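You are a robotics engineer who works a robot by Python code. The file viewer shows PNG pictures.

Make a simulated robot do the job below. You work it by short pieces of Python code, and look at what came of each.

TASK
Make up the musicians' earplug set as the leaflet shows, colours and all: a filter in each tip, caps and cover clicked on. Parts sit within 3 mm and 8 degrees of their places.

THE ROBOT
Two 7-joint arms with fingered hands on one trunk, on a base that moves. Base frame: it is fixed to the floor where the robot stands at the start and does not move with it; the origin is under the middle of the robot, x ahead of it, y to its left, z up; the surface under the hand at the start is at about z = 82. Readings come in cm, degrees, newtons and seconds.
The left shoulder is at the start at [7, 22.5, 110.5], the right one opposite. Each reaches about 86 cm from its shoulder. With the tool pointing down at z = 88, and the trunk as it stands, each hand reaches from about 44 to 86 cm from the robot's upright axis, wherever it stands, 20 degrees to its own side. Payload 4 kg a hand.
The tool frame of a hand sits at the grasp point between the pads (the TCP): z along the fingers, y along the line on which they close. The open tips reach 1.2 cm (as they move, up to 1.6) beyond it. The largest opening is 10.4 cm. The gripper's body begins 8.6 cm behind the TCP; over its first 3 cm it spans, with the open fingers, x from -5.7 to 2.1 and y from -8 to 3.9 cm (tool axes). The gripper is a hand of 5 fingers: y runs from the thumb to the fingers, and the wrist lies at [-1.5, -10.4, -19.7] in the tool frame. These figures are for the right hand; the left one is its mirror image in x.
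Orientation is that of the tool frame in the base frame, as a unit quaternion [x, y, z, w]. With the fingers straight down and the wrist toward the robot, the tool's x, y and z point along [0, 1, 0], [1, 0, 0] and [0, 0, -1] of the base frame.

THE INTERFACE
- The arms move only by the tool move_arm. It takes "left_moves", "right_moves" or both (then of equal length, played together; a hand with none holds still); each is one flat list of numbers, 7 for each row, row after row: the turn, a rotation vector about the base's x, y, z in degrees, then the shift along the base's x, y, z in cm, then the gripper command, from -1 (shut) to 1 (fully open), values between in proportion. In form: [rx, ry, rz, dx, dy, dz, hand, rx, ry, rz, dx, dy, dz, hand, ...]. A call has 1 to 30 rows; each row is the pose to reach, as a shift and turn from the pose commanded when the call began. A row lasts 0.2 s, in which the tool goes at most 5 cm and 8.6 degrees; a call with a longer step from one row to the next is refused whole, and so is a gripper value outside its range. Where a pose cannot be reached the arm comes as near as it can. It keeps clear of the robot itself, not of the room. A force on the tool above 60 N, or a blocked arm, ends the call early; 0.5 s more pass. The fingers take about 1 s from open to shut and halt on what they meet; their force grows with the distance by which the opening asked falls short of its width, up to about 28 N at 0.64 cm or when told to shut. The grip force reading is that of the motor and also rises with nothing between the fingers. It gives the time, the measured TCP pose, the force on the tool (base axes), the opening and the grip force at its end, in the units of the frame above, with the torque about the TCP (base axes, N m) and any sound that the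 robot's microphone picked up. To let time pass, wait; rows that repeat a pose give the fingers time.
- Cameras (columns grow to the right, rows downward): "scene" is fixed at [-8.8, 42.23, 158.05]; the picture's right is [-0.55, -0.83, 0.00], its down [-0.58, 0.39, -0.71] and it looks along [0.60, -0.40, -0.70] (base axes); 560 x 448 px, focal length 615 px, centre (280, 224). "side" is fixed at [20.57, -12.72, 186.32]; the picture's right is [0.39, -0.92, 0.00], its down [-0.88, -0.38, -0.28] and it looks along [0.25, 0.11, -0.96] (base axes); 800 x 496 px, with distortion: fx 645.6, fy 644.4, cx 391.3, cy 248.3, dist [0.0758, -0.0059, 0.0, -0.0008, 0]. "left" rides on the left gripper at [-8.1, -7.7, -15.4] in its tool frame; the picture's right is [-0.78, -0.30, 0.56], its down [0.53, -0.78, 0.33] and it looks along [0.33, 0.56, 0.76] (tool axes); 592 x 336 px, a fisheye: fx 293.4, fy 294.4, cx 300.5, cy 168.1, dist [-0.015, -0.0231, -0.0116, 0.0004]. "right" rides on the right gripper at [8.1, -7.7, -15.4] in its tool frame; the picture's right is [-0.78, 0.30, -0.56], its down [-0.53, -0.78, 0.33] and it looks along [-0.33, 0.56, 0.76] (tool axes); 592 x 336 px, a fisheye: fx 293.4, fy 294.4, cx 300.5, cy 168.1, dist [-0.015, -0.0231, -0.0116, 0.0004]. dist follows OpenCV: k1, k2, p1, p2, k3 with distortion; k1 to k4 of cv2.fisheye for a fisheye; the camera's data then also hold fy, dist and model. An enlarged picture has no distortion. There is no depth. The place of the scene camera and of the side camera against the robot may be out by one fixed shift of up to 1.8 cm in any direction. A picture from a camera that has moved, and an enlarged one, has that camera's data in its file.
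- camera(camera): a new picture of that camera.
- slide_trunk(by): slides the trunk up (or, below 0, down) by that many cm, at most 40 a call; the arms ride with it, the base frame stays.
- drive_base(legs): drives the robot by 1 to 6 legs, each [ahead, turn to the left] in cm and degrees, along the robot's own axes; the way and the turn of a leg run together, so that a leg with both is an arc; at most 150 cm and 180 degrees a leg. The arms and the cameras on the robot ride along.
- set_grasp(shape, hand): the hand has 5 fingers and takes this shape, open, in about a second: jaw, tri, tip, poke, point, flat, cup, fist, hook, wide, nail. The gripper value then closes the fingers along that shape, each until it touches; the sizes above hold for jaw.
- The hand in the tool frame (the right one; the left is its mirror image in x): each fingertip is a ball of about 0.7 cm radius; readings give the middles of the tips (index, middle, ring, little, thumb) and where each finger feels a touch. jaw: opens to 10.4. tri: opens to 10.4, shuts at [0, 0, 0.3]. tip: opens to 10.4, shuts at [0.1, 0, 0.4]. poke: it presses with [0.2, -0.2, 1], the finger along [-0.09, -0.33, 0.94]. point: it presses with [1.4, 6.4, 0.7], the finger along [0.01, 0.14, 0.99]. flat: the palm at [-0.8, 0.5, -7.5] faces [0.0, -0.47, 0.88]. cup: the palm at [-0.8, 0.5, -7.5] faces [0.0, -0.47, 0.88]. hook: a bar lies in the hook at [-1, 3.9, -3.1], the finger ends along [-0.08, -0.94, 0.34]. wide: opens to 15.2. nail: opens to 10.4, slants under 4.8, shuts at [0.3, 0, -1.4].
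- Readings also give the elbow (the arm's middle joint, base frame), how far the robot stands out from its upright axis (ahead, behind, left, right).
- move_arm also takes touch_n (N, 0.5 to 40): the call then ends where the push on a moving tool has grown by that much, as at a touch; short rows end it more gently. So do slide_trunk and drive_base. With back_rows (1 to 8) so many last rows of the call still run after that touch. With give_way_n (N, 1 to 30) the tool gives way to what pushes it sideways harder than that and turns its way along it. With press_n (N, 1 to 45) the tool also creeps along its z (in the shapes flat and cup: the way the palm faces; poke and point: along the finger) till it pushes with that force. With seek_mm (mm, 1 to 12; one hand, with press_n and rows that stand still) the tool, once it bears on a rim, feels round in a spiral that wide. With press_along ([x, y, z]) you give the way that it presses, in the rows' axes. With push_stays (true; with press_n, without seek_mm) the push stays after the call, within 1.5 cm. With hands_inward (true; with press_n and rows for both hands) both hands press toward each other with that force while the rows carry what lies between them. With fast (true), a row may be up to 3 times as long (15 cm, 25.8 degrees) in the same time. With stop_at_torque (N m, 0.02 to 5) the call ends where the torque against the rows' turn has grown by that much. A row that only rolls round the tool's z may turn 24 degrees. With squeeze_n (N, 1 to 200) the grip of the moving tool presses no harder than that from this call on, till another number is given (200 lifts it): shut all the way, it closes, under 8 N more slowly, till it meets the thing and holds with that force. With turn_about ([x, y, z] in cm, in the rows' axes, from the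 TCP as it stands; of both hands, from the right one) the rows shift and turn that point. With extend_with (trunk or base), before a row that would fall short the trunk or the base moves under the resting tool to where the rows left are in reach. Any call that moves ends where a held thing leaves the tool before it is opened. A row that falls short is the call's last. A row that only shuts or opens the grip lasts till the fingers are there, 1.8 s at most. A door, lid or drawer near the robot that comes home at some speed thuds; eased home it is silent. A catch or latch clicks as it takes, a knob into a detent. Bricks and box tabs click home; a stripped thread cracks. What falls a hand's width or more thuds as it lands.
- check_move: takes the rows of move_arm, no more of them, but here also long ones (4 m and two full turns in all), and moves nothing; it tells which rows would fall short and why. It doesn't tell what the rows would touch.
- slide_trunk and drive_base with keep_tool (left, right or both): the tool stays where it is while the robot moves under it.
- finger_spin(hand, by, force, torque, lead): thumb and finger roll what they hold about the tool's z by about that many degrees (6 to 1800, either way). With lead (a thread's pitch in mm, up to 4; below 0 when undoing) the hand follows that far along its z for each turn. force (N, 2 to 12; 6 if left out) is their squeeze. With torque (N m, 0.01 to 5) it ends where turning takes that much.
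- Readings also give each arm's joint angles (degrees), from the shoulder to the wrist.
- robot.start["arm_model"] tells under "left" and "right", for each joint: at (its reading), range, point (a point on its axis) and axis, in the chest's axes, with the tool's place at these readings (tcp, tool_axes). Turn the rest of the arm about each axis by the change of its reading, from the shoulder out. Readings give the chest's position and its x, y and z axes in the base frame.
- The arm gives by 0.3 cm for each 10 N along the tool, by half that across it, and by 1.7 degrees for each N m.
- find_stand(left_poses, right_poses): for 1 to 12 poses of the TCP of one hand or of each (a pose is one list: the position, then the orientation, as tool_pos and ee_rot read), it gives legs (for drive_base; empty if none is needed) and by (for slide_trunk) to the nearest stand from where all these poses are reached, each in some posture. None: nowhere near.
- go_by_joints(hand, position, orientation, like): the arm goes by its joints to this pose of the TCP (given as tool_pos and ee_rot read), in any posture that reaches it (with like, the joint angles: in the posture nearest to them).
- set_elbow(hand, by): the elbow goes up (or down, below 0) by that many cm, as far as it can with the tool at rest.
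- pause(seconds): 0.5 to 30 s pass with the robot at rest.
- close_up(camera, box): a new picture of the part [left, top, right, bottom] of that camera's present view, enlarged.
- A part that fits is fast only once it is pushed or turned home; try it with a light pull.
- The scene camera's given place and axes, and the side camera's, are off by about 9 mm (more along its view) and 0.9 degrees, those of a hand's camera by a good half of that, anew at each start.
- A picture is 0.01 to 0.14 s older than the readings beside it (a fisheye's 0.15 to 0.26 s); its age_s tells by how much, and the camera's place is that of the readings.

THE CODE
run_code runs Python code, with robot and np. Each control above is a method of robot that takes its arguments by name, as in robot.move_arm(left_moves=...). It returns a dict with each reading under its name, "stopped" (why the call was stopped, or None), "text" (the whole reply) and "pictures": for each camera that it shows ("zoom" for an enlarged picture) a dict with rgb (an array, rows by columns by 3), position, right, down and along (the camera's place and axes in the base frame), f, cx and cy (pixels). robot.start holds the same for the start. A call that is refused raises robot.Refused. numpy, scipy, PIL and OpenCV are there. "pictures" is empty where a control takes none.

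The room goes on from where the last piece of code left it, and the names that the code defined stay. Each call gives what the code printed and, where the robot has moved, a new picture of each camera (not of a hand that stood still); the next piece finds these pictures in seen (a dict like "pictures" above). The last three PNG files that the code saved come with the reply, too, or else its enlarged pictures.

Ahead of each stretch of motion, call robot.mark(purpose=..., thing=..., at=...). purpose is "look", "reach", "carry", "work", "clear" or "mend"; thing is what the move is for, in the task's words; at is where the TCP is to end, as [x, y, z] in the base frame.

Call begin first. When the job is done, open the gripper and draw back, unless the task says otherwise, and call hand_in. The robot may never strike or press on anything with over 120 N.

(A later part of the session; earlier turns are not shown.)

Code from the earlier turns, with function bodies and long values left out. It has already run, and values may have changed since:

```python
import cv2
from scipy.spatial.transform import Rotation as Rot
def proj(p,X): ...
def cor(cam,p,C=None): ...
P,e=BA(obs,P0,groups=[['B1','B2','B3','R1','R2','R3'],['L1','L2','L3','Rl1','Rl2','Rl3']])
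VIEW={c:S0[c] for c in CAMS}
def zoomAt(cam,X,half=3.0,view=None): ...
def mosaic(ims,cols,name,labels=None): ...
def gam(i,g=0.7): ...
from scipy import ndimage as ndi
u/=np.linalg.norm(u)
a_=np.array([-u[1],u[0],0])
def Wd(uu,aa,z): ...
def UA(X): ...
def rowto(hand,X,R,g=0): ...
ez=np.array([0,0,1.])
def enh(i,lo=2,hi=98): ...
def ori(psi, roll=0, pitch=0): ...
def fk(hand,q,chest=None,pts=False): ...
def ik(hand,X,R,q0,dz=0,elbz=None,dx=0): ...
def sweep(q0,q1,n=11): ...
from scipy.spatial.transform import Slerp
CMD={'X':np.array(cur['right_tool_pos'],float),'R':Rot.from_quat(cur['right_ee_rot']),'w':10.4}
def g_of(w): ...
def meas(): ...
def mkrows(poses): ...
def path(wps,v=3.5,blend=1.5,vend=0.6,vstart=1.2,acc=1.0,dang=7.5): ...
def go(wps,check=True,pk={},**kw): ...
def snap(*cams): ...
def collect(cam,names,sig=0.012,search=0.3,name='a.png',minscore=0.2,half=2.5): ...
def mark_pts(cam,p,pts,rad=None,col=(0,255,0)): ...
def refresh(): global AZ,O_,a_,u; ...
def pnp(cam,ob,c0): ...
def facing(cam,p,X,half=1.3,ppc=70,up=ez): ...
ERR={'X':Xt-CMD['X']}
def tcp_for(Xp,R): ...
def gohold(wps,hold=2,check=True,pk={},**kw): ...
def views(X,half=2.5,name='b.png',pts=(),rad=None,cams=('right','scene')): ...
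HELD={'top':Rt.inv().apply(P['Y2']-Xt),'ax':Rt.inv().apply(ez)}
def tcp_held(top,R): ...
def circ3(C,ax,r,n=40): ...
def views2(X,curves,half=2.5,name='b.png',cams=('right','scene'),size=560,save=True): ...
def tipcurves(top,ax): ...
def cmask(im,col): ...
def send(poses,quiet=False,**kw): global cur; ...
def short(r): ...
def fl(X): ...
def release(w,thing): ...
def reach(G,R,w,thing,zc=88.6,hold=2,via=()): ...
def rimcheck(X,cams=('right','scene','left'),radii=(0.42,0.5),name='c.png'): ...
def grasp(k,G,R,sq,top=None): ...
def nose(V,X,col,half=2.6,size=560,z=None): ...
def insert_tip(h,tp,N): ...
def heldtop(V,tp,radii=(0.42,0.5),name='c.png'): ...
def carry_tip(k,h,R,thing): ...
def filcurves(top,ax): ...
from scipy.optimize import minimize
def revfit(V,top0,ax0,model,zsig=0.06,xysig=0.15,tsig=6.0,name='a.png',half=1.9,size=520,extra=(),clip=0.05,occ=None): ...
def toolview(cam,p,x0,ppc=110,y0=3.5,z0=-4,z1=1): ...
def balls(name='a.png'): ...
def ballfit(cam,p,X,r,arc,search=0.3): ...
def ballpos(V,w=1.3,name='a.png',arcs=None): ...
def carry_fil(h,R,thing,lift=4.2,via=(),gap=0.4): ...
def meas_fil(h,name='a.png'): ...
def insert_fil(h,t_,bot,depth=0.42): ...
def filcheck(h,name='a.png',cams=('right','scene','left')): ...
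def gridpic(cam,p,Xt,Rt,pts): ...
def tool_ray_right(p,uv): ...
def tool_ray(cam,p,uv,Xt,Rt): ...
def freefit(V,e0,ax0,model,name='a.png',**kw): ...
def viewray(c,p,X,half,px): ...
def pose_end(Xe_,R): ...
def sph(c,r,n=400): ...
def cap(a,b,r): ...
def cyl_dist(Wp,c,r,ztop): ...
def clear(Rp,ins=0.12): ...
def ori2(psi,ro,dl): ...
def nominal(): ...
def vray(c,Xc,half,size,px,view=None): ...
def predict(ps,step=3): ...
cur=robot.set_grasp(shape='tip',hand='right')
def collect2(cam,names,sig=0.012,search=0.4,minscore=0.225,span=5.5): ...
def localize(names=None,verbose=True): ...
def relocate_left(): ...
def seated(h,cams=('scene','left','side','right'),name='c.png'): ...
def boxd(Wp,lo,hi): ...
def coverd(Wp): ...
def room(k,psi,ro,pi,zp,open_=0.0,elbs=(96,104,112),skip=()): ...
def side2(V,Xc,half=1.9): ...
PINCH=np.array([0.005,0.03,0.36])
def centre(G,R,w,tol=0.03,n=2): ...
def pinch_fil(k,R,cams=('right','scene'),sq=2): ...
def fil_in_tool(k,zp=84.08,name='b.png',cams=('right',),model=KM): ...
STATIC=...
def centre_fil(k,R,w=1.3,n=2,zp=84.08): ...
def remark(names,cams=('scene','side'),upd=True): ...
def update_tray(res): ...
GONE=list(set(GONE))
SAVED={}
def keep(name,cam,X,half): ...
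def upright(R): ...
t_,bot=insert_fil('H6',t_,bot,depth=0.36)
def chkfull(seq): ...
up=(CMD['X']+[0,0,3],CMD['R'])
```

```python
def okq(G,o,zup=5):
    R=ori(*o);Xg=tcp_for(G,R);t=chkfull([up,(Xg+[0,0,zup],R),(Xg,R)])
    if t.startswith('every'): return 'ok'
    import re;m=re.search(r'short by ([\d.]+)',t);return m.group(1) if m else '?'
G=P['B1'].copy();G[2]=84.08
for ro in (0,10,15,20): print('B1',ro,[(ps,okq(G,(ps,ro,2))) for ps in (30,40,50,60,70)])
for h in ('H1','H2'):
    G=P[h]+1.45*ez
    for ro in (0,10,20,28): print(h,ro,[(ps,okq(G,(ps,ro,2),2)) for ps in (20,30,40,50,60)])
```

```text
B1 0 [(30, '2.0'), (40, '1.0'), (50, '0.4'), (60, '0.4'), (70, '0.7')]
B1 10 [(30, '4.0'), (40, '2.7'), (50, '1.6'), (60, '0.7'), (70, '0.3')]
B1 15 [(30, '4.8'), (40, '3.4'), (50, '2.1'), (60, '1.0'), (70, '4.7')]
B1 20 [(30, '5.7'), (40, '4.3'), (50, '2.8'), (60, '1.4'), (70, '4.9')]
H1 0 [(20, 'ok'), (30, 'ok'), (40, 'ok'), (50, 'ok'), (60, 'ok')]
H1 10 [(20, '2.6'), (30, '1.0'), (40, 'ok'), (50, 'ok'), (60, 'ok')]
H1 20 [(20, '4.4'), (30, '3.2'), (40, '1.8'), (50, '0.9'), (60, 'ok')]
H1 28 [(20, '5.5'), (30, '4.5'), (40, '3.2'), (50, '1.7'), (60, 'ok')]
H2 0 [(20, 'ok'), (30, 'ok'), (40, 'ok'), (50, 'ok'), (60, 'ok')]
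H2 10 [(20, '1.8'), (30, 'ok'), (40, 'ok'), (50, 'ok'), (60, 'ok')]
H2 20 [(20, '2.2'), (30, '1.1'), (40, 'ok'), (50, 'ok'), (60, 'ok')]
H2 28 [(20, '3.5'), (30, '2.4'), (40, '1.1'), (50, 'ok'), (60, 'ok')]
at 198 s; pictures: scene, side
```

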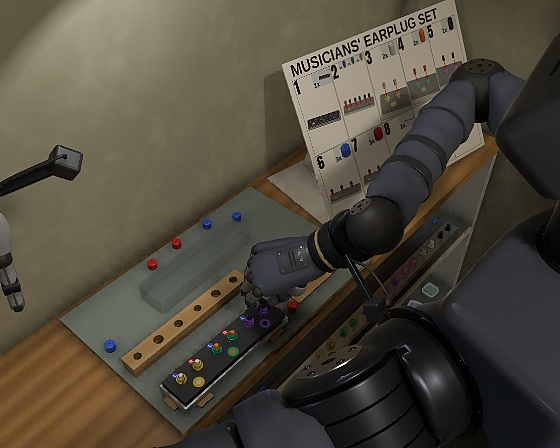

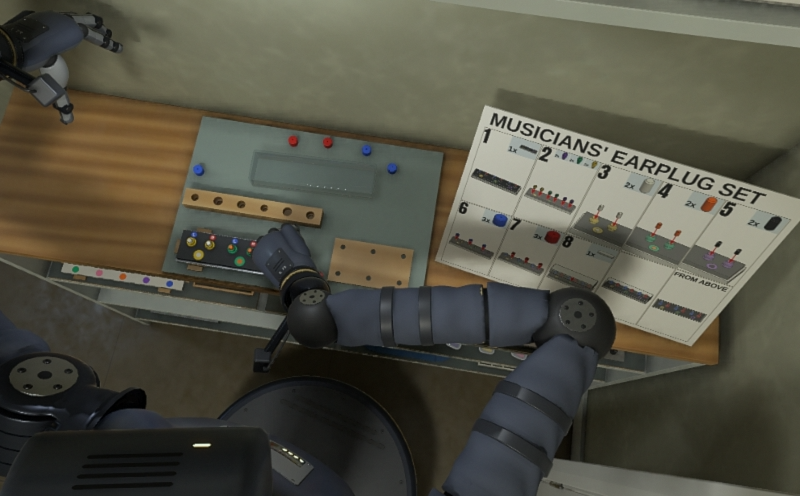

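```python
snap();relocate_left()
ims=[]
for c in ('scene','side','left'):
    for nm,X in (('L',Wd(7.5,14.5,85)),('R',Wd(26,15.2,85))):
        q=cor(c,VIEW[c]);uv=proj(q,X)[0];H,W=VIEW[c]['rgb'].shape[:2];print(c,nm,uv)
        if 0<uv[0]<W and 0<uv[1]<H:
            p=keep('cov%s_%s'%(nm,c),c,X,4.6);ims.append(cv2.resize(enh(p['rgb']) if False else gam(p['rgb'],0.7),(520,520)))
mosaic(ims,2,'a.png')
```

```text
scene L [155.22 294.64]
scene R [236.9  229.75]
side L [258.33 167.59]
side R [369.58 180.79]
left L [498.94 146.89]
left R [550.95  58.21]
at 198 s; pictures: a.png
```

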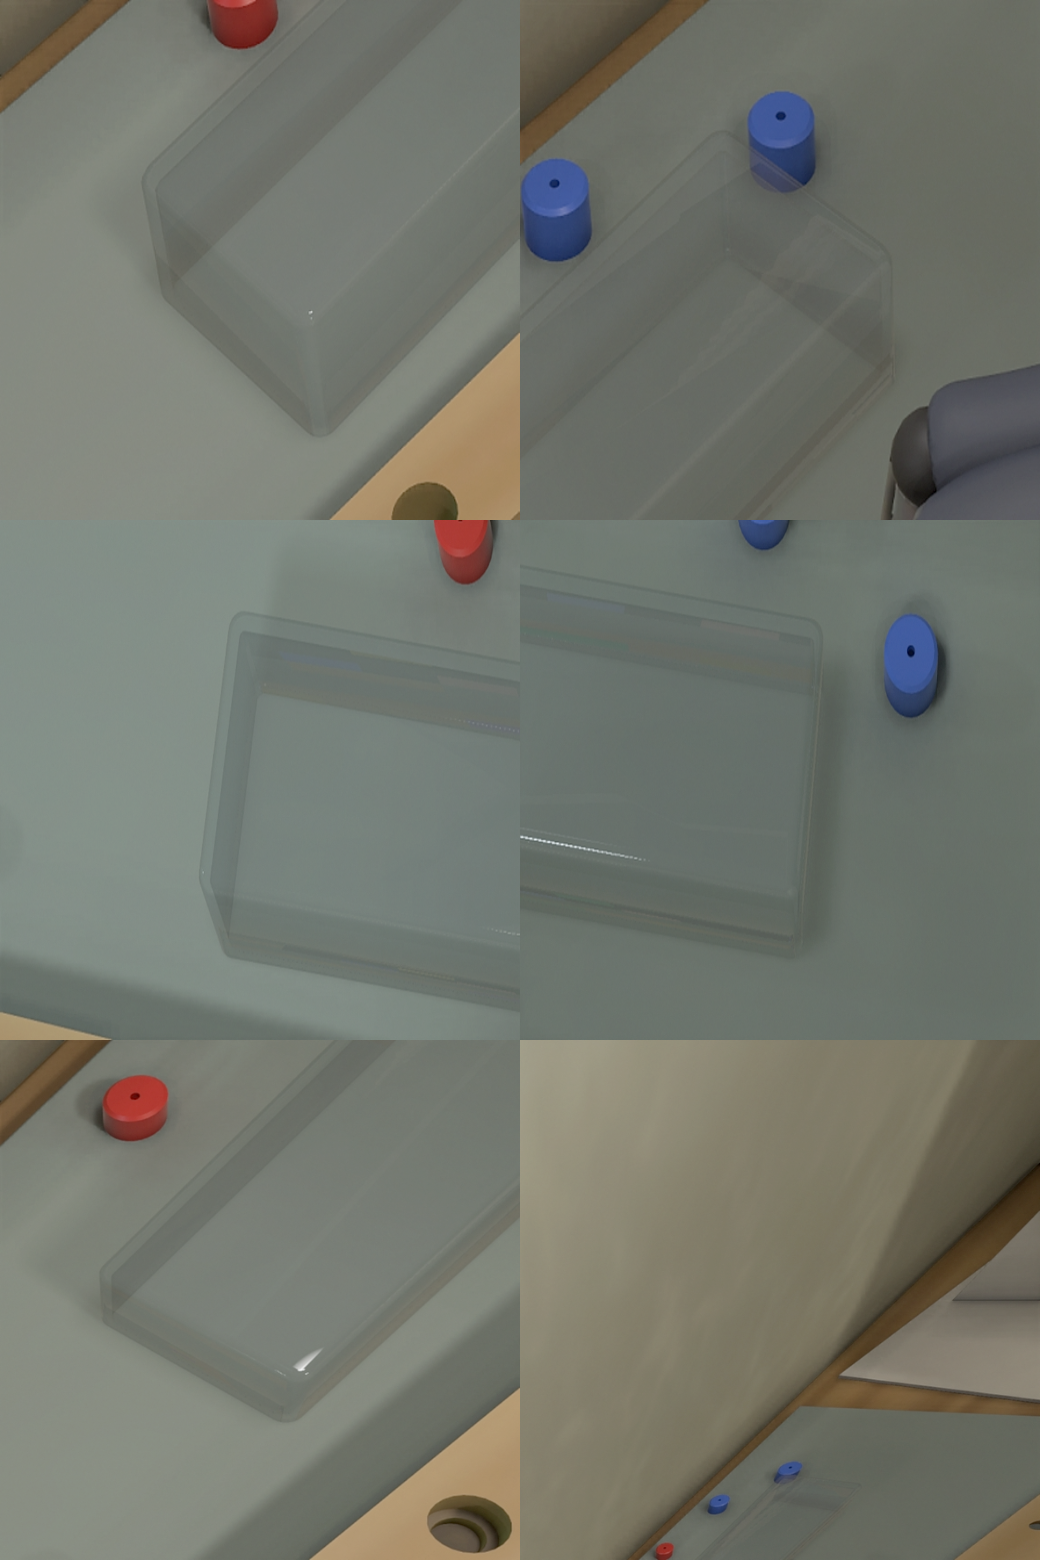

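```python
from scipy.spatial import ConvexHull
def boxpts(C,Rb,L,W,H,r=0.3):
    # C: middle of the bottom opening
    out=[];th=np.linspace(0,np.pi/2,7)
    for sx in (1,-1):
        for sy in (1,-1):
            for t in th:
                out.append([sx*(L/2-r+r*np.cos(t)),sy*(W/2-r+r*np.sin(t)),0])
                for ph in th: out.append([sx*(L/2-r+r*np.cos(t)*np.cos(ph)),sy*(W/2-r+r*np.sin(t)*np.cos(ph)),H-r+r*np.sin(ph)])
    return C+Rb.apply(np.array(out))
RUA=Rot.from_matrix(np.c_[u,a_,ez])
def silh(q,pts,step=6):
    uv=proj(q,pts);h=uv[ConvexHull(uv).vertices];h=np.vstack([h,h[:1]]);S=np.r_[0,np.cumsum(np.linalg.norm(np.diff(h,axis=0),axis=1))]
    s=np.arange(0,S[-1],step);A=np.c_[np.interp(s,S,h[:,0]),np.interp(s,S,h[:,1])]
    T=np.roll(A,-1,0)-np.roll(A,1,0);T/=np.linalg.norm(T,axis=1,keepdims=True);N=np.c_[T[:,1],-T[:,0]]
    Hh,Ww=q['rgb'].shape[:2];m=(A[:,0]>3)&(A[:,0]<Ww-4)&(A[:,1]>3)&(A[:,1]<Hh-4)
    return A[m],N[m]
def covmodel(x): return boxpts(Wd(x[0],x[1],83.02),Rot.from_euler('z',x[2],degrees=True)*RUA,x[3],x[4],x[5],x[6])
def drawsil(qs,pts,name,cols=3,size=520):
    ims=[]
    for q in qs:
        im=np.ascontiguousarray(gam(q['rgb'],0.7));A,N=silh(q,pts,9)
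        for x,y in A: cv2.circle(im,(int(round(x*4)),int(round(y*4))),4,(255,0,255),-1,cv2.LINE_AA,2)
        s=size/max(im.shape[:2]);ims.append(cv2.resize(im,None,fx=s,fy=s,interpolation=cv2.INTER_AREA))
    mosaic(ims,cols,name)
KS=['covL_scene','covR_scene','covL_side','covR_side','covL_left','covR1']
x0=np.array([16.67,14.86,2.1,20.45,5.3,3.78,0.3])
GR={}
for k in KS:
    I=np.log(SAVED[k]['rgb'].astype(np.float32).mean(2)+8)
    GR[k]=[[ndi.gaussian_filter(I,s,order=od)*s for od in ((0,1),(1,0))] for s in (2.5,1.3)]
def sc(x,lv):
    pts=covmodel(x);S=0
    for k in KS:
        A,N=silh(SAVED[k],pts,3);X_,Y_=A[None,:,0].astype(np.float32),A[None,:,1].astype(np.float32)
        g=cv2.remap(GR[k][lv][0],X_,Y_,cv2.INTER_LINEAR)[0]*N[:,0]+cv2.remap(GR[k][lv][1],X_,Y_,cv2.INTER_LINEAR)[0]*N[:,1]
        S+=np.minimum(np.abs(g),0.02).mean()/0.02
    return -S/len(KS)
drawsil([SAVED[k] for k in KS],covmodel(x0),'a.png',3,600)
```

```text
at 198 s; pictures: a.png
```

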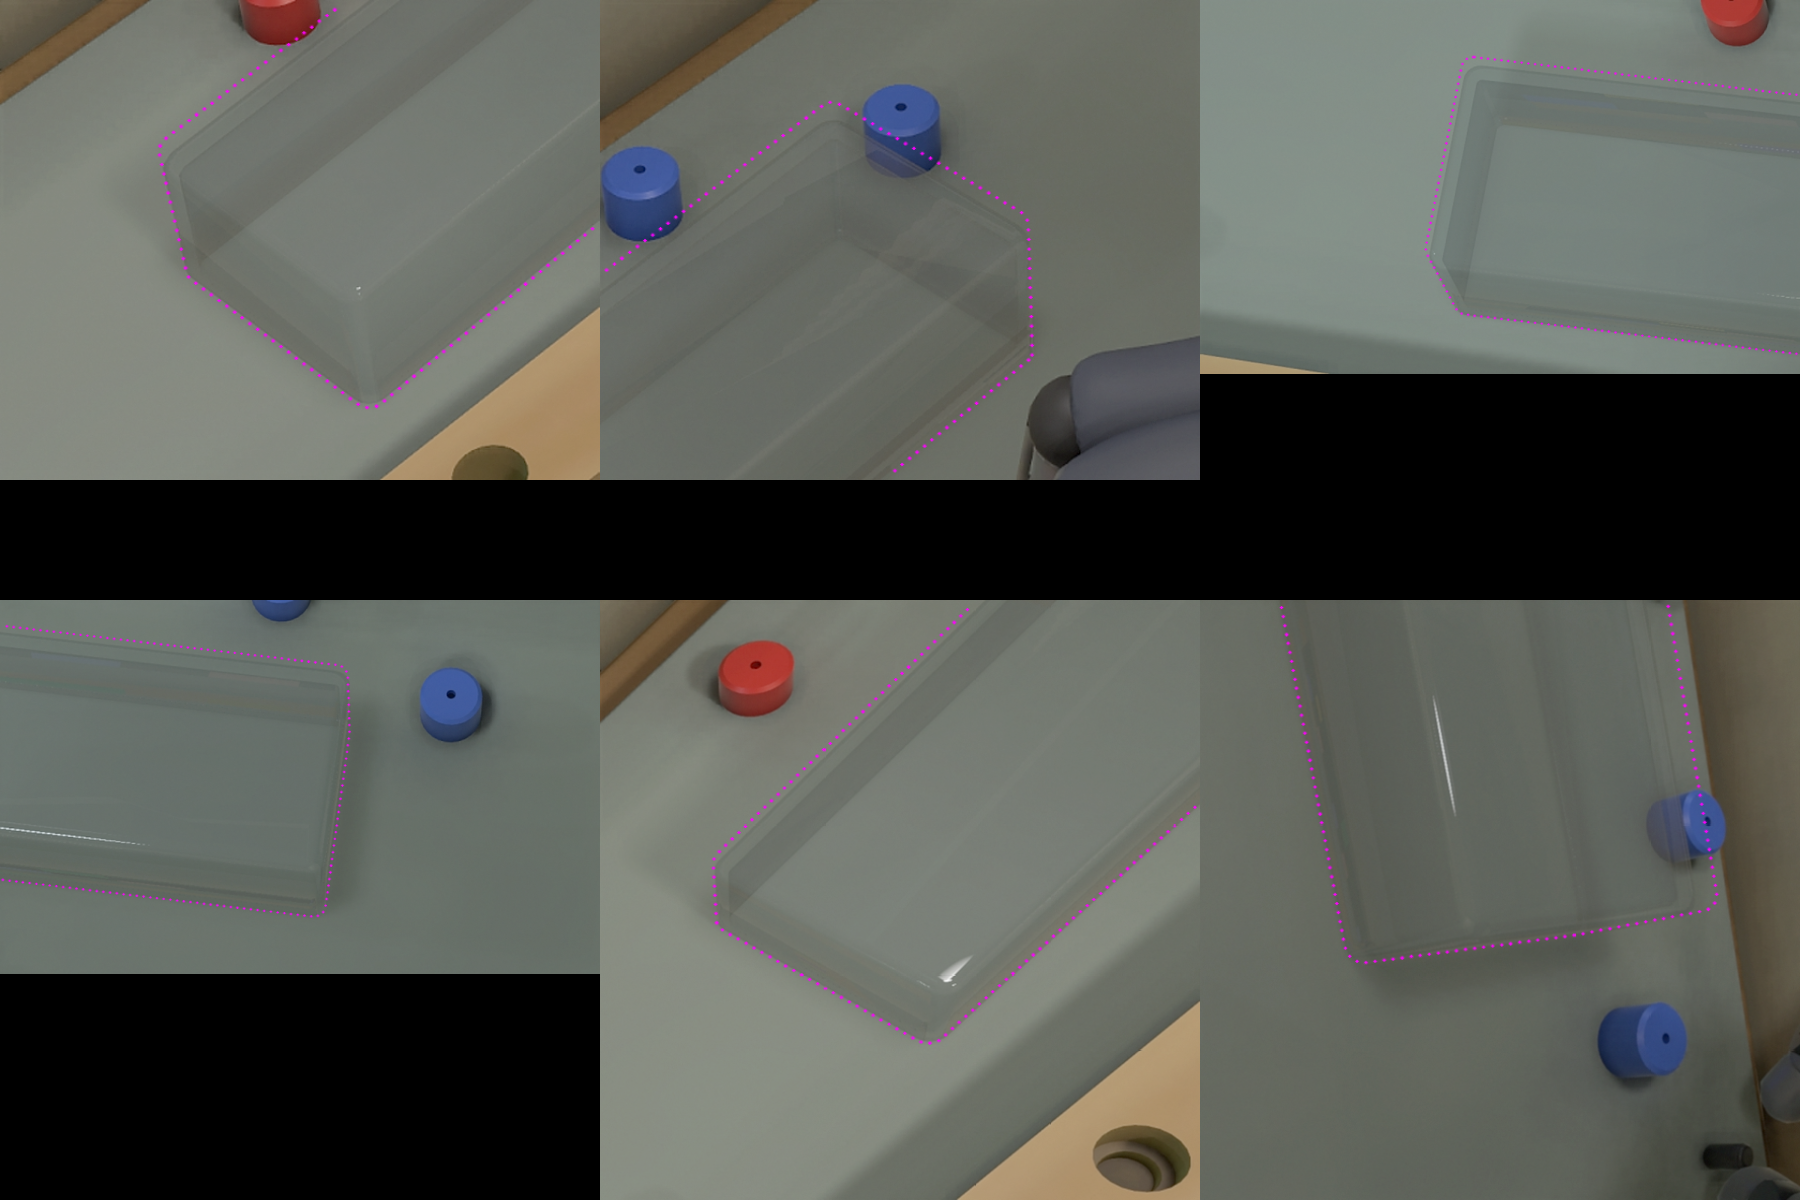

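```python
x=x0.copy();x[5]=3.38;x[4]=5.25;x[3]=20.4
for lv,st in ((0,1),(0,0.5),(1,0.3)):
    x=minimize(sc,x,args=(lv,),method='Nelder-Mead',options=dict(initial_simplex=np.vstack([x,x+np.diag(np.array([.05,.05,.2,.08,.08,.08,.06])*st)]),xatol=2e-3,fatol=1e-4,maxfev=400)).x
    print(np.round(x,3),sc(x,lv))
COV=x.copy()
drawsil([SAVED[k] for k in KS],covmodel(x),'a.png',3,600)
```

```text
[16.68 14.85  2.18 20.47  5.33  3.32  0.26] -0.9359239059748257
[16.68 14.85  2.18 20.47  5.33  3.32  0.26] -0.9359613104340371
[16.68 14.87  2.15 20.46  5.31  3.31  0.29] -0.9102220045671654
at 198 s; pictures: a.png
```

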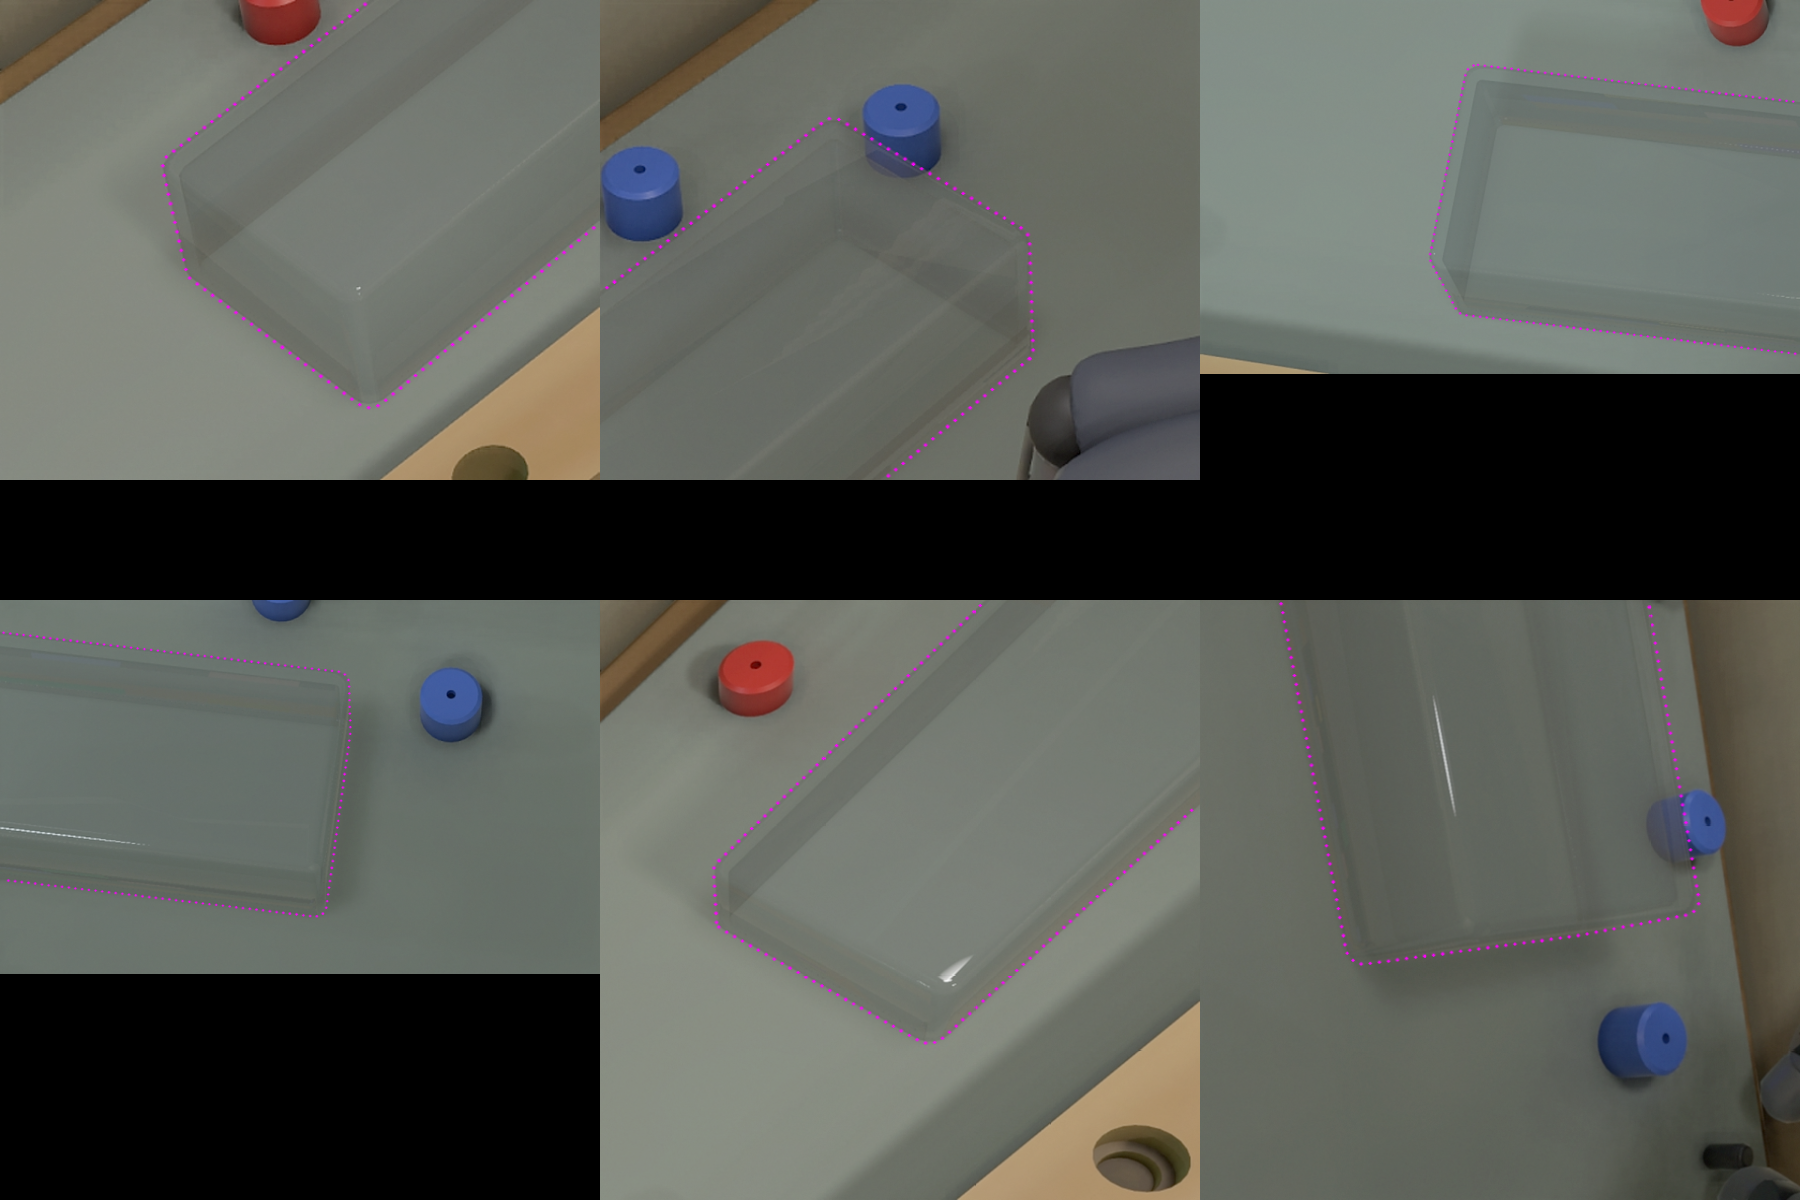

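```python
def coverd(Wp):
    U=np.array([UA(w) for w in Wp]);U[:,1]-=(U[:,0]-6.5)*0.0375
    d=np.maximum(np.array([6.4,11.83,80])-U,U-np.array([26.95,17.15,86.35]));return np.linalg.norm(np.maximum(d,0),axis=1)+np.minimum(d.max(1),0)
CM=[('ring',0.0,0.115,0),('ring',0.0,0.665,0),('side',0.15,1.1,0.78),('ring',1.2,0.78,1)]
WC=2.5
def capfit(top,ax=ez,cams=('right','scene'),name='b.png',tsig=0.3,zsig=0.01,extra=(),**kw):
    V={c:zoomAt(c,top-0.5*ez,2.6) for c in cams}
    return revfit(V,top.copy(),np.array(ax,float).copy(),CM,name=name,tsig=tsig,zsig=zsig,half=2.0,size=520,extra=extra,**kw)
def reach_cap(k,R,err,thing,zc=88.6,zp=84.2,back=0.0,up=2.4,**kw):
    ERR['X']=np.array(err,float);G=P[k].copy();G[2]=zp;Xg=tcp_for(G,R)
    u0=CMD['X']+[0,0,up];ov=Xg.copy();ov[2]=zc;ov=ov-back*a_
    robot.mark(purpose='reach',thing=thing,at=fl(Xg))
    mid=(u0+ov)/2;mid[2]=max(u0[2],zc)+0.3
    Rm=Slerp([0,1],Rot.concatenate([CMD['R'],R]))(0.6)
    gohold([(u0,CMD['R'],CMD['w'],1.5),(mid,Rm,WC),(ov,R,WC),(Xg,R,WC,1.2)],hold=3,pk=dict(vstart=0.7,vend=0.35,acc=0.7,blend=1.2),**kw)
    return see_cap(k)
def see_cap(k,zp=84.08,cams=('right','scene')):
    Xt,Rt=localize();t,ax=capfit(P[k],cams=cams);G=t.copy();G[2]=zp
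    print('pinch - target (tool)',Rt.inv().apply(Xt+Rt.apply(PINCH)-G),'base',Xt+Rt.apply(PINCH)-G);return G
R=ori(45,10,2);room('B3',45,10,2,84.08,open_=0.6,skip=GONE,elbs=(110,))
G=reach_cap('B3',R,[-0.04,-0.12,-0.08],'blue cap')
```

```text
B3 45 10 2 wall 1.74(9) cover 1.45(0) rack 12.11(15) other 1.33 B2 leaf 3.4  | elb110 fore 2.1 e0.0
t 201.4 uaz [29.32 18.55 84.45] F [0.4, -0.6, -0.2] w 2.49 gf 0.1 stop  | right_mean force: [-0.07, -0.06, -0.22]
marks 7/7 true-cmd [ 0.04 -0.15 -0.09] [-0.01  0.11  0.11] []
fit shift [-0.01 -0.    0.  ] tilt xy deg [-0.03  0.06] score 0.75
pinch - target (tool) [-0.11  0.03 -0.09] base [ 0.09 -0.03  0.11]
at 201 s; pictures: scene, right, side, b.png
```

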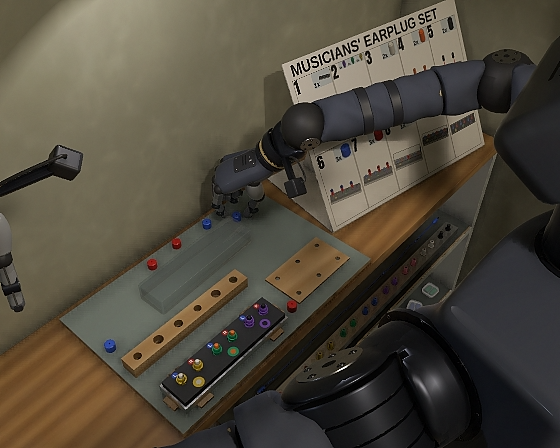

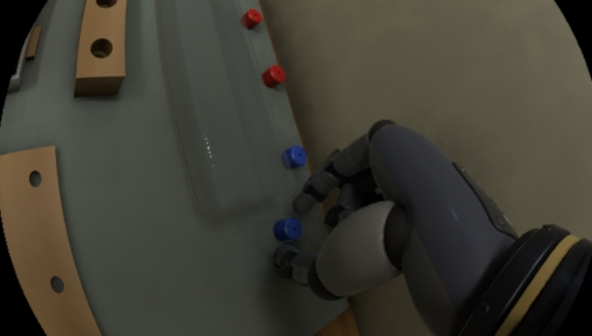

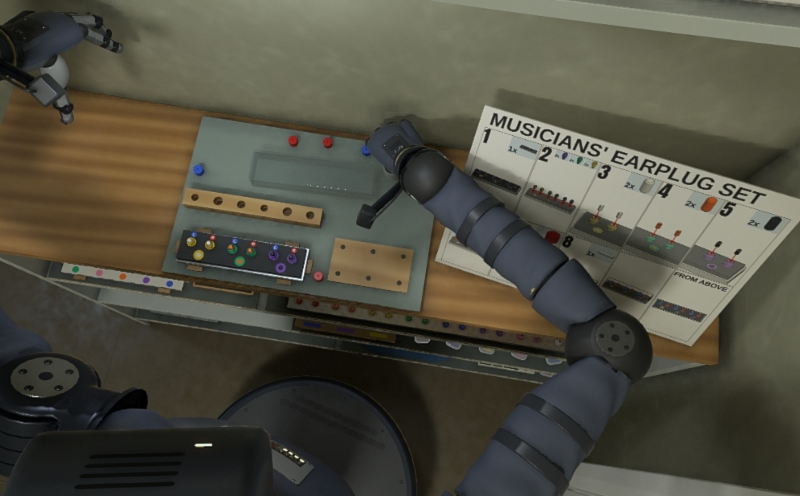

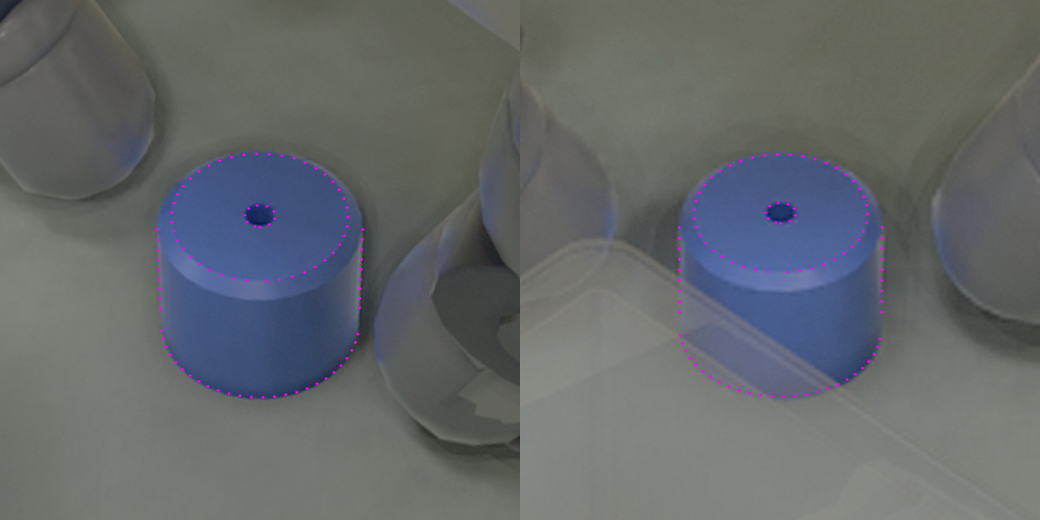

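```python
def grip_cap(k,G,sq=6,cams=('right','scene')):
    R=CMD['R'];Xg=tcp_for(G,R)
    send([(Xg,R,CMD['w']),(Xg,R,CMD['w']),(Xg,R,0),(Xg,R,0)],squeeze_n=sq)
    if k in STATIC: STATIC.remove(k)
    GONE.append(k)
    Xt,Rt=localize();t,ax=capfit(P[k],cams=cams,tsig=5,zsig=0.04)
    HELD['top']=Rt.inv().apply(t-Xt);HELD['ax']=Rt.inv().apply(ax);print('held',HELD['top'],HELD['ax'])
grip_cap('B3',G)
```

```text
t 203.1 uaz [29.21 18.48 84.28] F [-0.1, 0.1, 0.3] w 1.19 gf 5.9 stop  | right_mean force: [0.01, 0.04, 0.47] / right_touch: [[-0.09, 0.59, 0.29], -, -, -, [-0.05, -0.91, 0.18]]
marks 5/5 true-cmd [-0.02 -0.16 -0.12] [-0.    0.14  0.09] []
fit shift [-0.1  -0.18  0.08] tilt xy deg [-0.45 -0.79] score 0.66
held [-0.11 -0.12  0.05] [-0.17  0.02 -0.98]
at 203 s; pictures: scene, right, side, b.png
```

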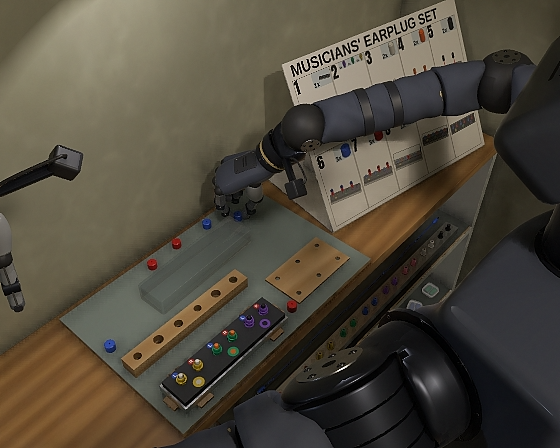

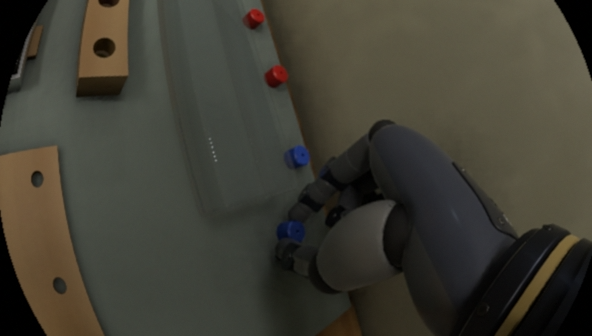

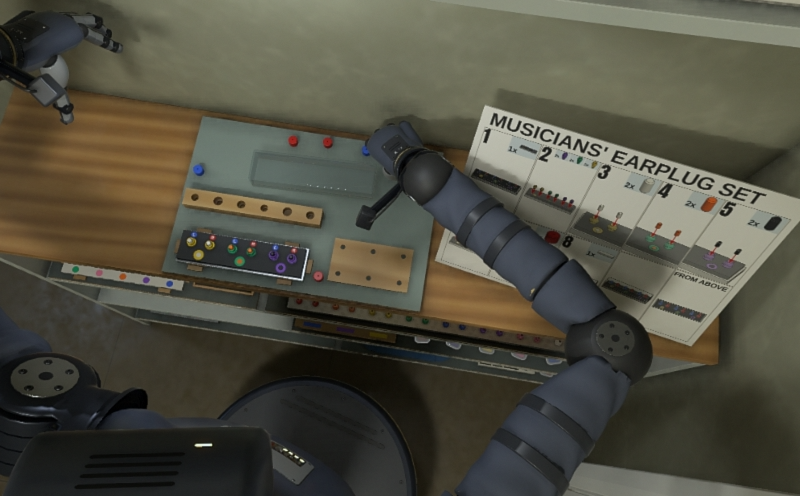

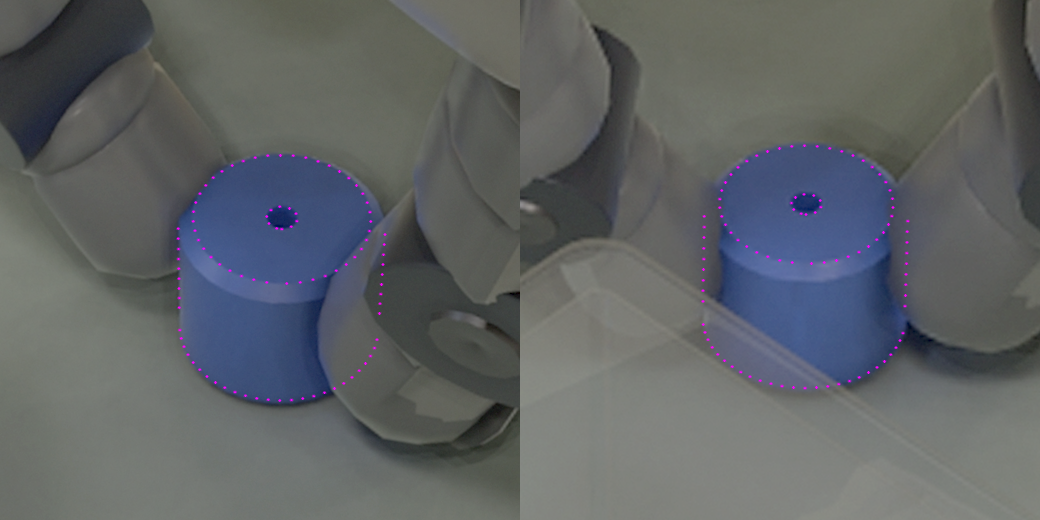

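```python
TM=[('ring',0.03,0.49,1),('side',0.1,0.62,0.505),('ring',0.72,0.71,1),('ring',0.7,0.51,1)]
def tipfit(h,cams=('right','scene'),name='c.png'):
    T_=P['T'+h[1]];V={}
    for c in cams:
        q=cor(c,VIEW[c]);uv=proj(q,T_)[0];H,W=VIEW[c]['rgb'].shape[:2]
        if 10<uv[0]<W-10 and 10<uv[1]<H-10: V[c]=zoomAt(c,T_-0.3*ez,2.2)
    t,ax=revfit(V,T_.copy(),ez.copy(),TM,name=name,tsig=3,zsig=0.02,xysig=0.1,half=1.5,size=450)
    print('tip rim - hole',t-P[h]);return t,ax
def held_cap(cams=('right','scene'),name='b.png',extra=()):
    Xt,Rt=ERR['T'];t,ax=capfit(Xt+Rt.apply(HELD['top']),Rt.apply(HELD['ax']),cams=cams,tsig=5,zsig=0.06,name=name,extra=extra)
    HELD['top']=Rt.inv().apply(t-Xt);HELD['ax']=Rt.inv().apply(ax);print('held',HELD['top']);return t,ax
def carry_cap(h,R,err,thing,lift=4.3,back=0.0,gap=0.75,zmid=None):
    ERR['X']=np.array(err,float);R=upright(R)
    Xh=tcp_held(P['T'+h[1]]+(gap+1.28)*ez,R);u0=CMD['X']+[0,0,lift]-back*a_;ov=Xh+[0,0,0.6]
    robot.mark(purpose='carry',thing=thing,at=fl(Xh-[0,0,gap+0.7]))
    gohold([(u0,CMD['R'],0,1.5),(ov,R,0),(Xh,R,0)],hold=3,pk=dict(vstart=0.6,vend=0.3,acc=0.7,blend=1.0))
    localize()
carry_cap('H5',ori(45,10,2),[0.12,-0.1,-0.13],'blue cap',lift=4.6)
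t,ax=held_cap();T_,tax=tipfit('H5');print('bottom - rim',t-1.28*ax-T_)
```

```text
t 206.7 uaz [12.8   0.06 88.23] F [-0.2, 0.1, 0.7] w 0.94 gf 5.7 stop  | right_mean force: [-0.35, -0.25, -0.05] / right_touch: [[0.05, 0.58, 0.34], -, -, -, [0.01, -0.8, 0.3]]
marks 8/9 true-cmd [ 0.15 -0.03 -0.16] [-0.04  0.37 -0.  ] [('L2', 0.48)]
fit shift [ 0.08  0.05 -0.02] tilt xy deg [1.63 1.9 ] score 0.74
held [-0.15 -0.04  0.07]
fit shift [-0. -0.  0.] tilt xy deg [ 3.91 -0.65] score 0.65
tip rim - hole [ 0.03 -0.03  1.13]
bottom - rim [0.07 0.08 0.7 ]
at 207 s; pictures: scene, right, side, b.png, c.png
```

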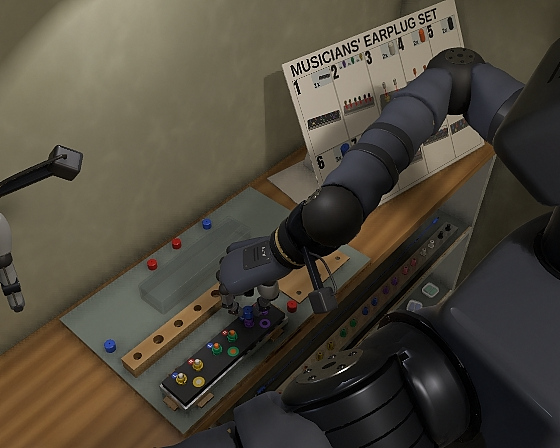

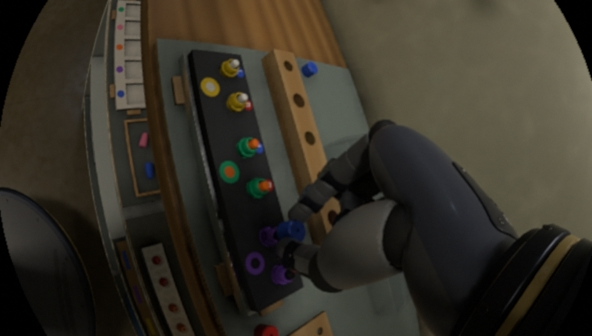

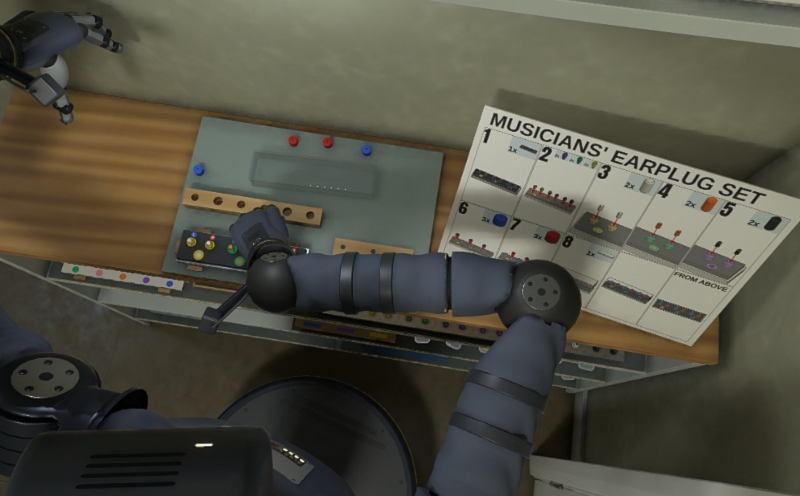

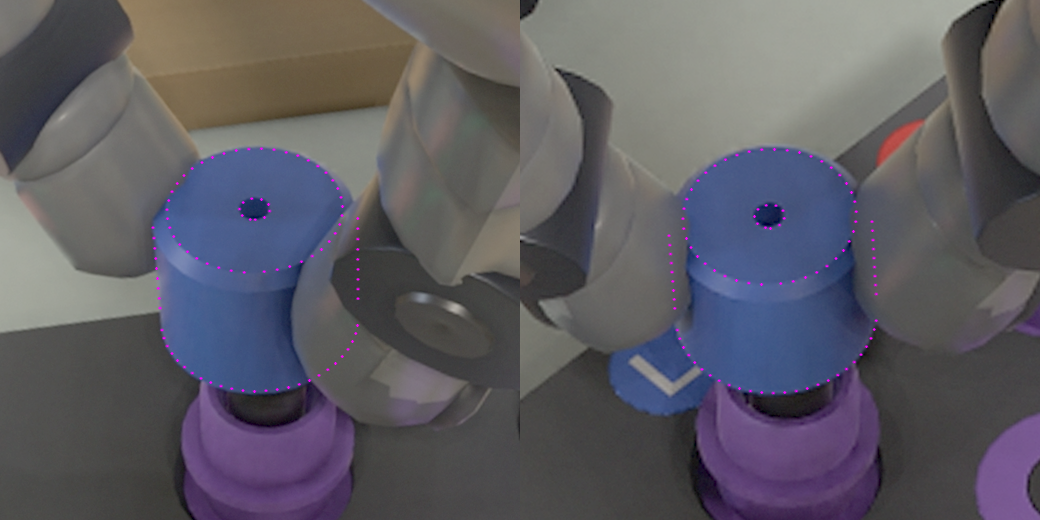

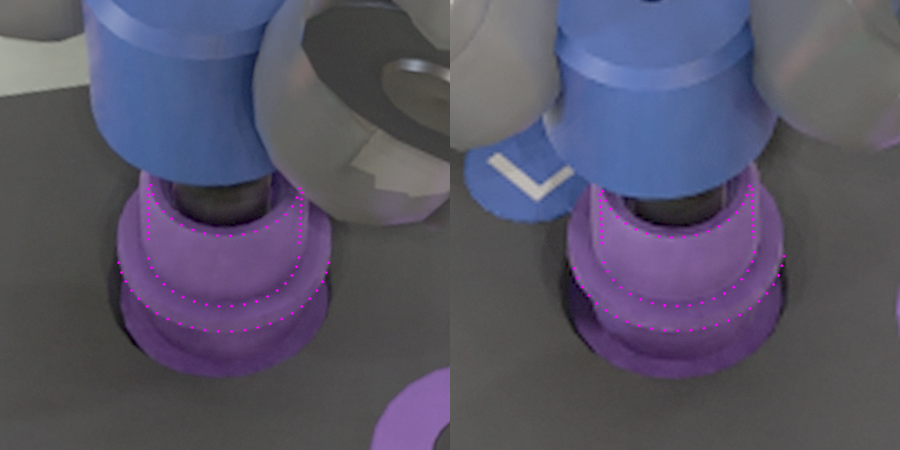

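```python
TM=[('ring',0.02,0.5,1),('side',0.12,0.62,0.555),('ring',0.72,0.715,1),('ring',0.7,0.56,1)]
def lower_cap(h,t,ax,T_,depth=0.85,touch=3.0,sq=None):
    R=CMD['R'];bot=t-1.28*ax;d=T_-(bot+0.15*(t-bot));d[2]=0;X0=CMD['X'].copy();dz=bot[2]-T_[2]
    zs=[0.08,dz*0.55,dz-0.05]+list(np.arange(dz+0.1,dz+depth+0.01,0.15))
    robot.mark(purpose='work',thing='cap',at=fl(X0+d-[0,0,dz+0.7]))
    kw={} if sq is None else dict(squeeze_n=sq)
    r=send([(X0+d-[0,0,z],R,0) for z in zs],touch_n=touch,**kw)
    if r['stopped']: CMD['X'][:2]=(X0+d)[:2]
    localize();t,ax=held_cap();print('bottom - rim',t-1.28*ax-T_,'top z',t[2]);return t,ax
P['T5']=T_.copy()
t,ax=lower_cap('H5',t,ax,T_)
print(cur['text'])
```

```text
t 208.8 uaz [12.92 -0.05 86.86] F [0.0, 0.1, 2.1] w 1.02 gf 6.6 stop  | right_touch: [[0.15, 0.71, 0.36], -, -, -, [0.18, -0.82, 0.15]]
marks 7/7 true-cmd [ 0.12 -0.04  0.03] [-0.01  0.37  0.01] []
fit shift [-0.05  0.06  0.08] tilt xy deg [0.28 3.17] score 0.71
held [-0.09 -0.01 -0.02]
bottom - rim [-0.04  0.01 -0.58] top z 86.98061781373933
time: 208.8
left_tool_pos: [45.86, 42.11, 106.03]
left_ee_rot: [0.707, 0.708, 0.0, 0.0]
left_force: [0.2, -0.2, 0.3]
left_moment: [-0.03, 0.01, 0.0]
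left_grip_width: 10.36
left_grasp_force: 0.1
left_shape: jaw
left_fingertips: [[-0.52, 5.78, 0.3], [1.16, 5.9, 0.38], [2.83, 6.01, -0.07], [4.23, 5.69, -1.87], [-0.06, -5.87, 0.19]]
left_joint angles: [41.5, 70.1, 0.3, 113.6, 73.5, -102.3, 22.5]
left_elbow: [15.81, 53.7, 103.77]
right_tool_pos: [37.4, 15.0, 86.86]
right_ee_rot: [0.26, 0.962, -0.014, 0.084]
right_force: [0.0, 0.1, 2.1]
right_moment: [-0.03, 0.04, 0.01]
right_grip_width: 1.02
right_grasp_force: 6.6
right_shape: tip
right_fingertips: [[0.06, 1.06, 0.42], [-0.74, -0.25, -5.91], [-2.44, -0.45, -6.55], [-3.7, -0.57, -6.98], [0.11, -1.44, 0.35]]
right_touch: [[0.15, 0.71, 0.36], -, -, -, [0.18, -0.82, 0.15]]
right_joint angles: [91.0, 3.6, -98.7, 115.5, 49.4, -67.8, 59.5]
right_elbow: [40.1, -22.52, 110.8]
right joints allow a turn about the tool's z of: [80.0, -140.0]
trunk travel left (down, up): [-60.4, 33.6]
robot x, y, heading: [0.07, 0.07, 0.2]
stands out: [53.4, 27.0, 61.0, 30.8]
chest position: [-0.09, 0.06, 110.7]
chest axes: [[1.0, 0.0, 0.0], [0.0, 1.0, -0.0003], [0.0, 0.0003, 1.0]]
at 209 s; pictures: scene, right, side, b.png
```

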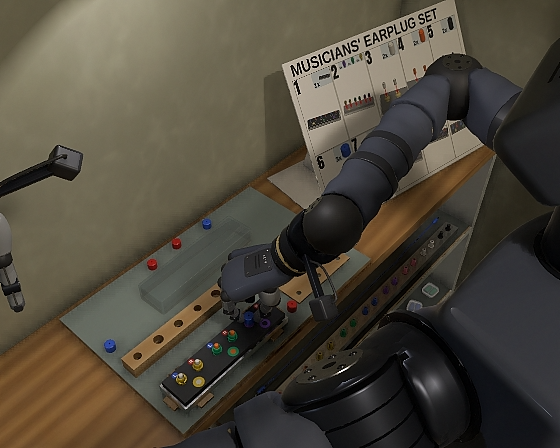

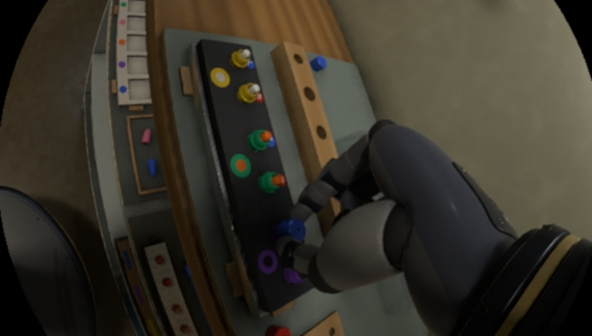

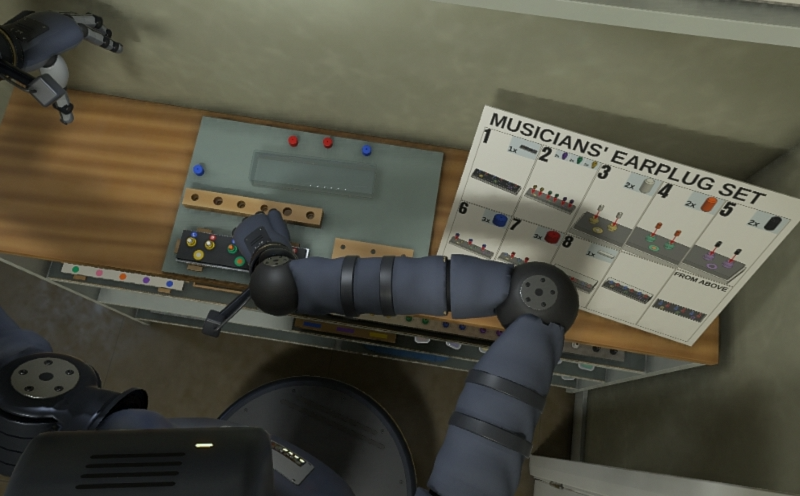

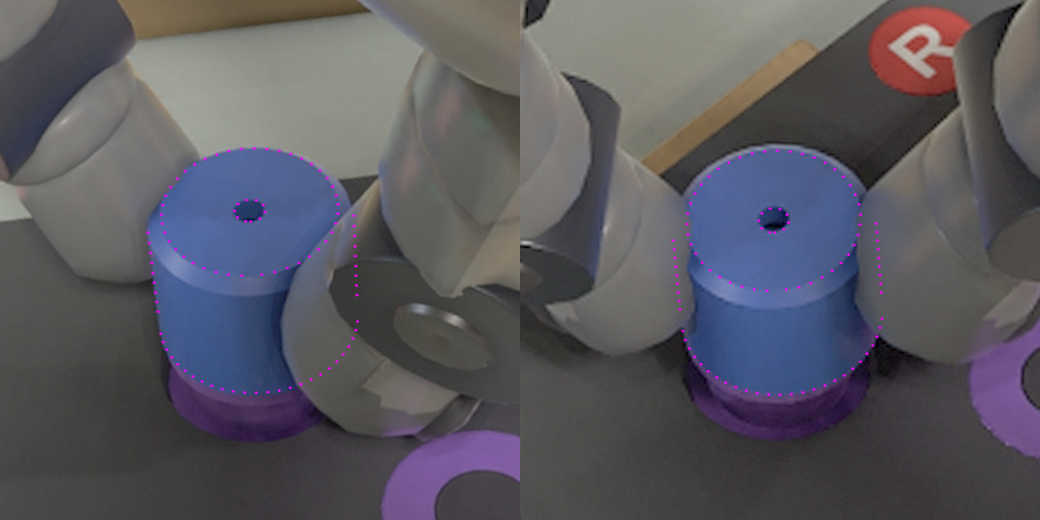

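```python
X0=CMD['X'].copy();R=CMD['R']
r=send([(X0-[0,0,z],R,0) for z in (0.1,0.2,0.3,0.36,0.36,0.36)],squeeze_n=12,touch_n=12)
print(r['text'][-600:])
localize();t,ax=held_cap();print('bottom - rim',t-1.28*ax-T_,'top z',t[2])
```

```text
t 210.3 uaz [12.85 -0.   86.7 ] F [-1.1, 0.8, 6.3] w 0.97 gf 12.1 stop  | right_mean force: [0.4, 0.35, 6.06] / right_touch: [[0.09, 0.55, 0.35], -, -, -, [0.03, -0.91, 0.32]]
e: tip
right_fingertips: [[0.05, 0.97, 0.45], [-0.73, -0.24, -5.91], [-2.54, -0.44, -6.53], [-3.7, -0.57, -6.98], [-0.03, -1.39, 0.16]]
right_touch: [[0.09, 0.55, 0.35], -, -, -, [0.03, -0.91, 0.32]]
right_joint angles: [90.7, 3.6, -98.9, 115.4, 48.8, -67.7, 59.6]
right_elbow: [40.16, -22.49, 110.67]
right joints allow a turn about the tool's z of: [80.0, -140.0]
trunk travel left (down, up): [-60.4, 33.6]
robot x, y, heading: [0.07, 0.07, 0.2]
stands out: [53.4, 27.0, 61.0, 30.8]
chest position: [-0.1, 0.06, 110.67]
chest axes: [[1.0, 0.0, 0.0004], [0.0, 1.0, -0.0001], [-0.0004, 0.0001, 1.0]]
marks 7/7 true-cmd [ 0.14 -0.03  0.21] [ 0.04  0.33 -0.01] []
fit shift [ 0.01 -0.    0.09] tilt xy deg [1.1  2.73] score 0.70
held [-0.12 -0.   -0.11]
bottom - rim [-0.03  0.03 -0.67] top z 86.89466503522534
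at 210 s; pictures: scene, side, b.png
```

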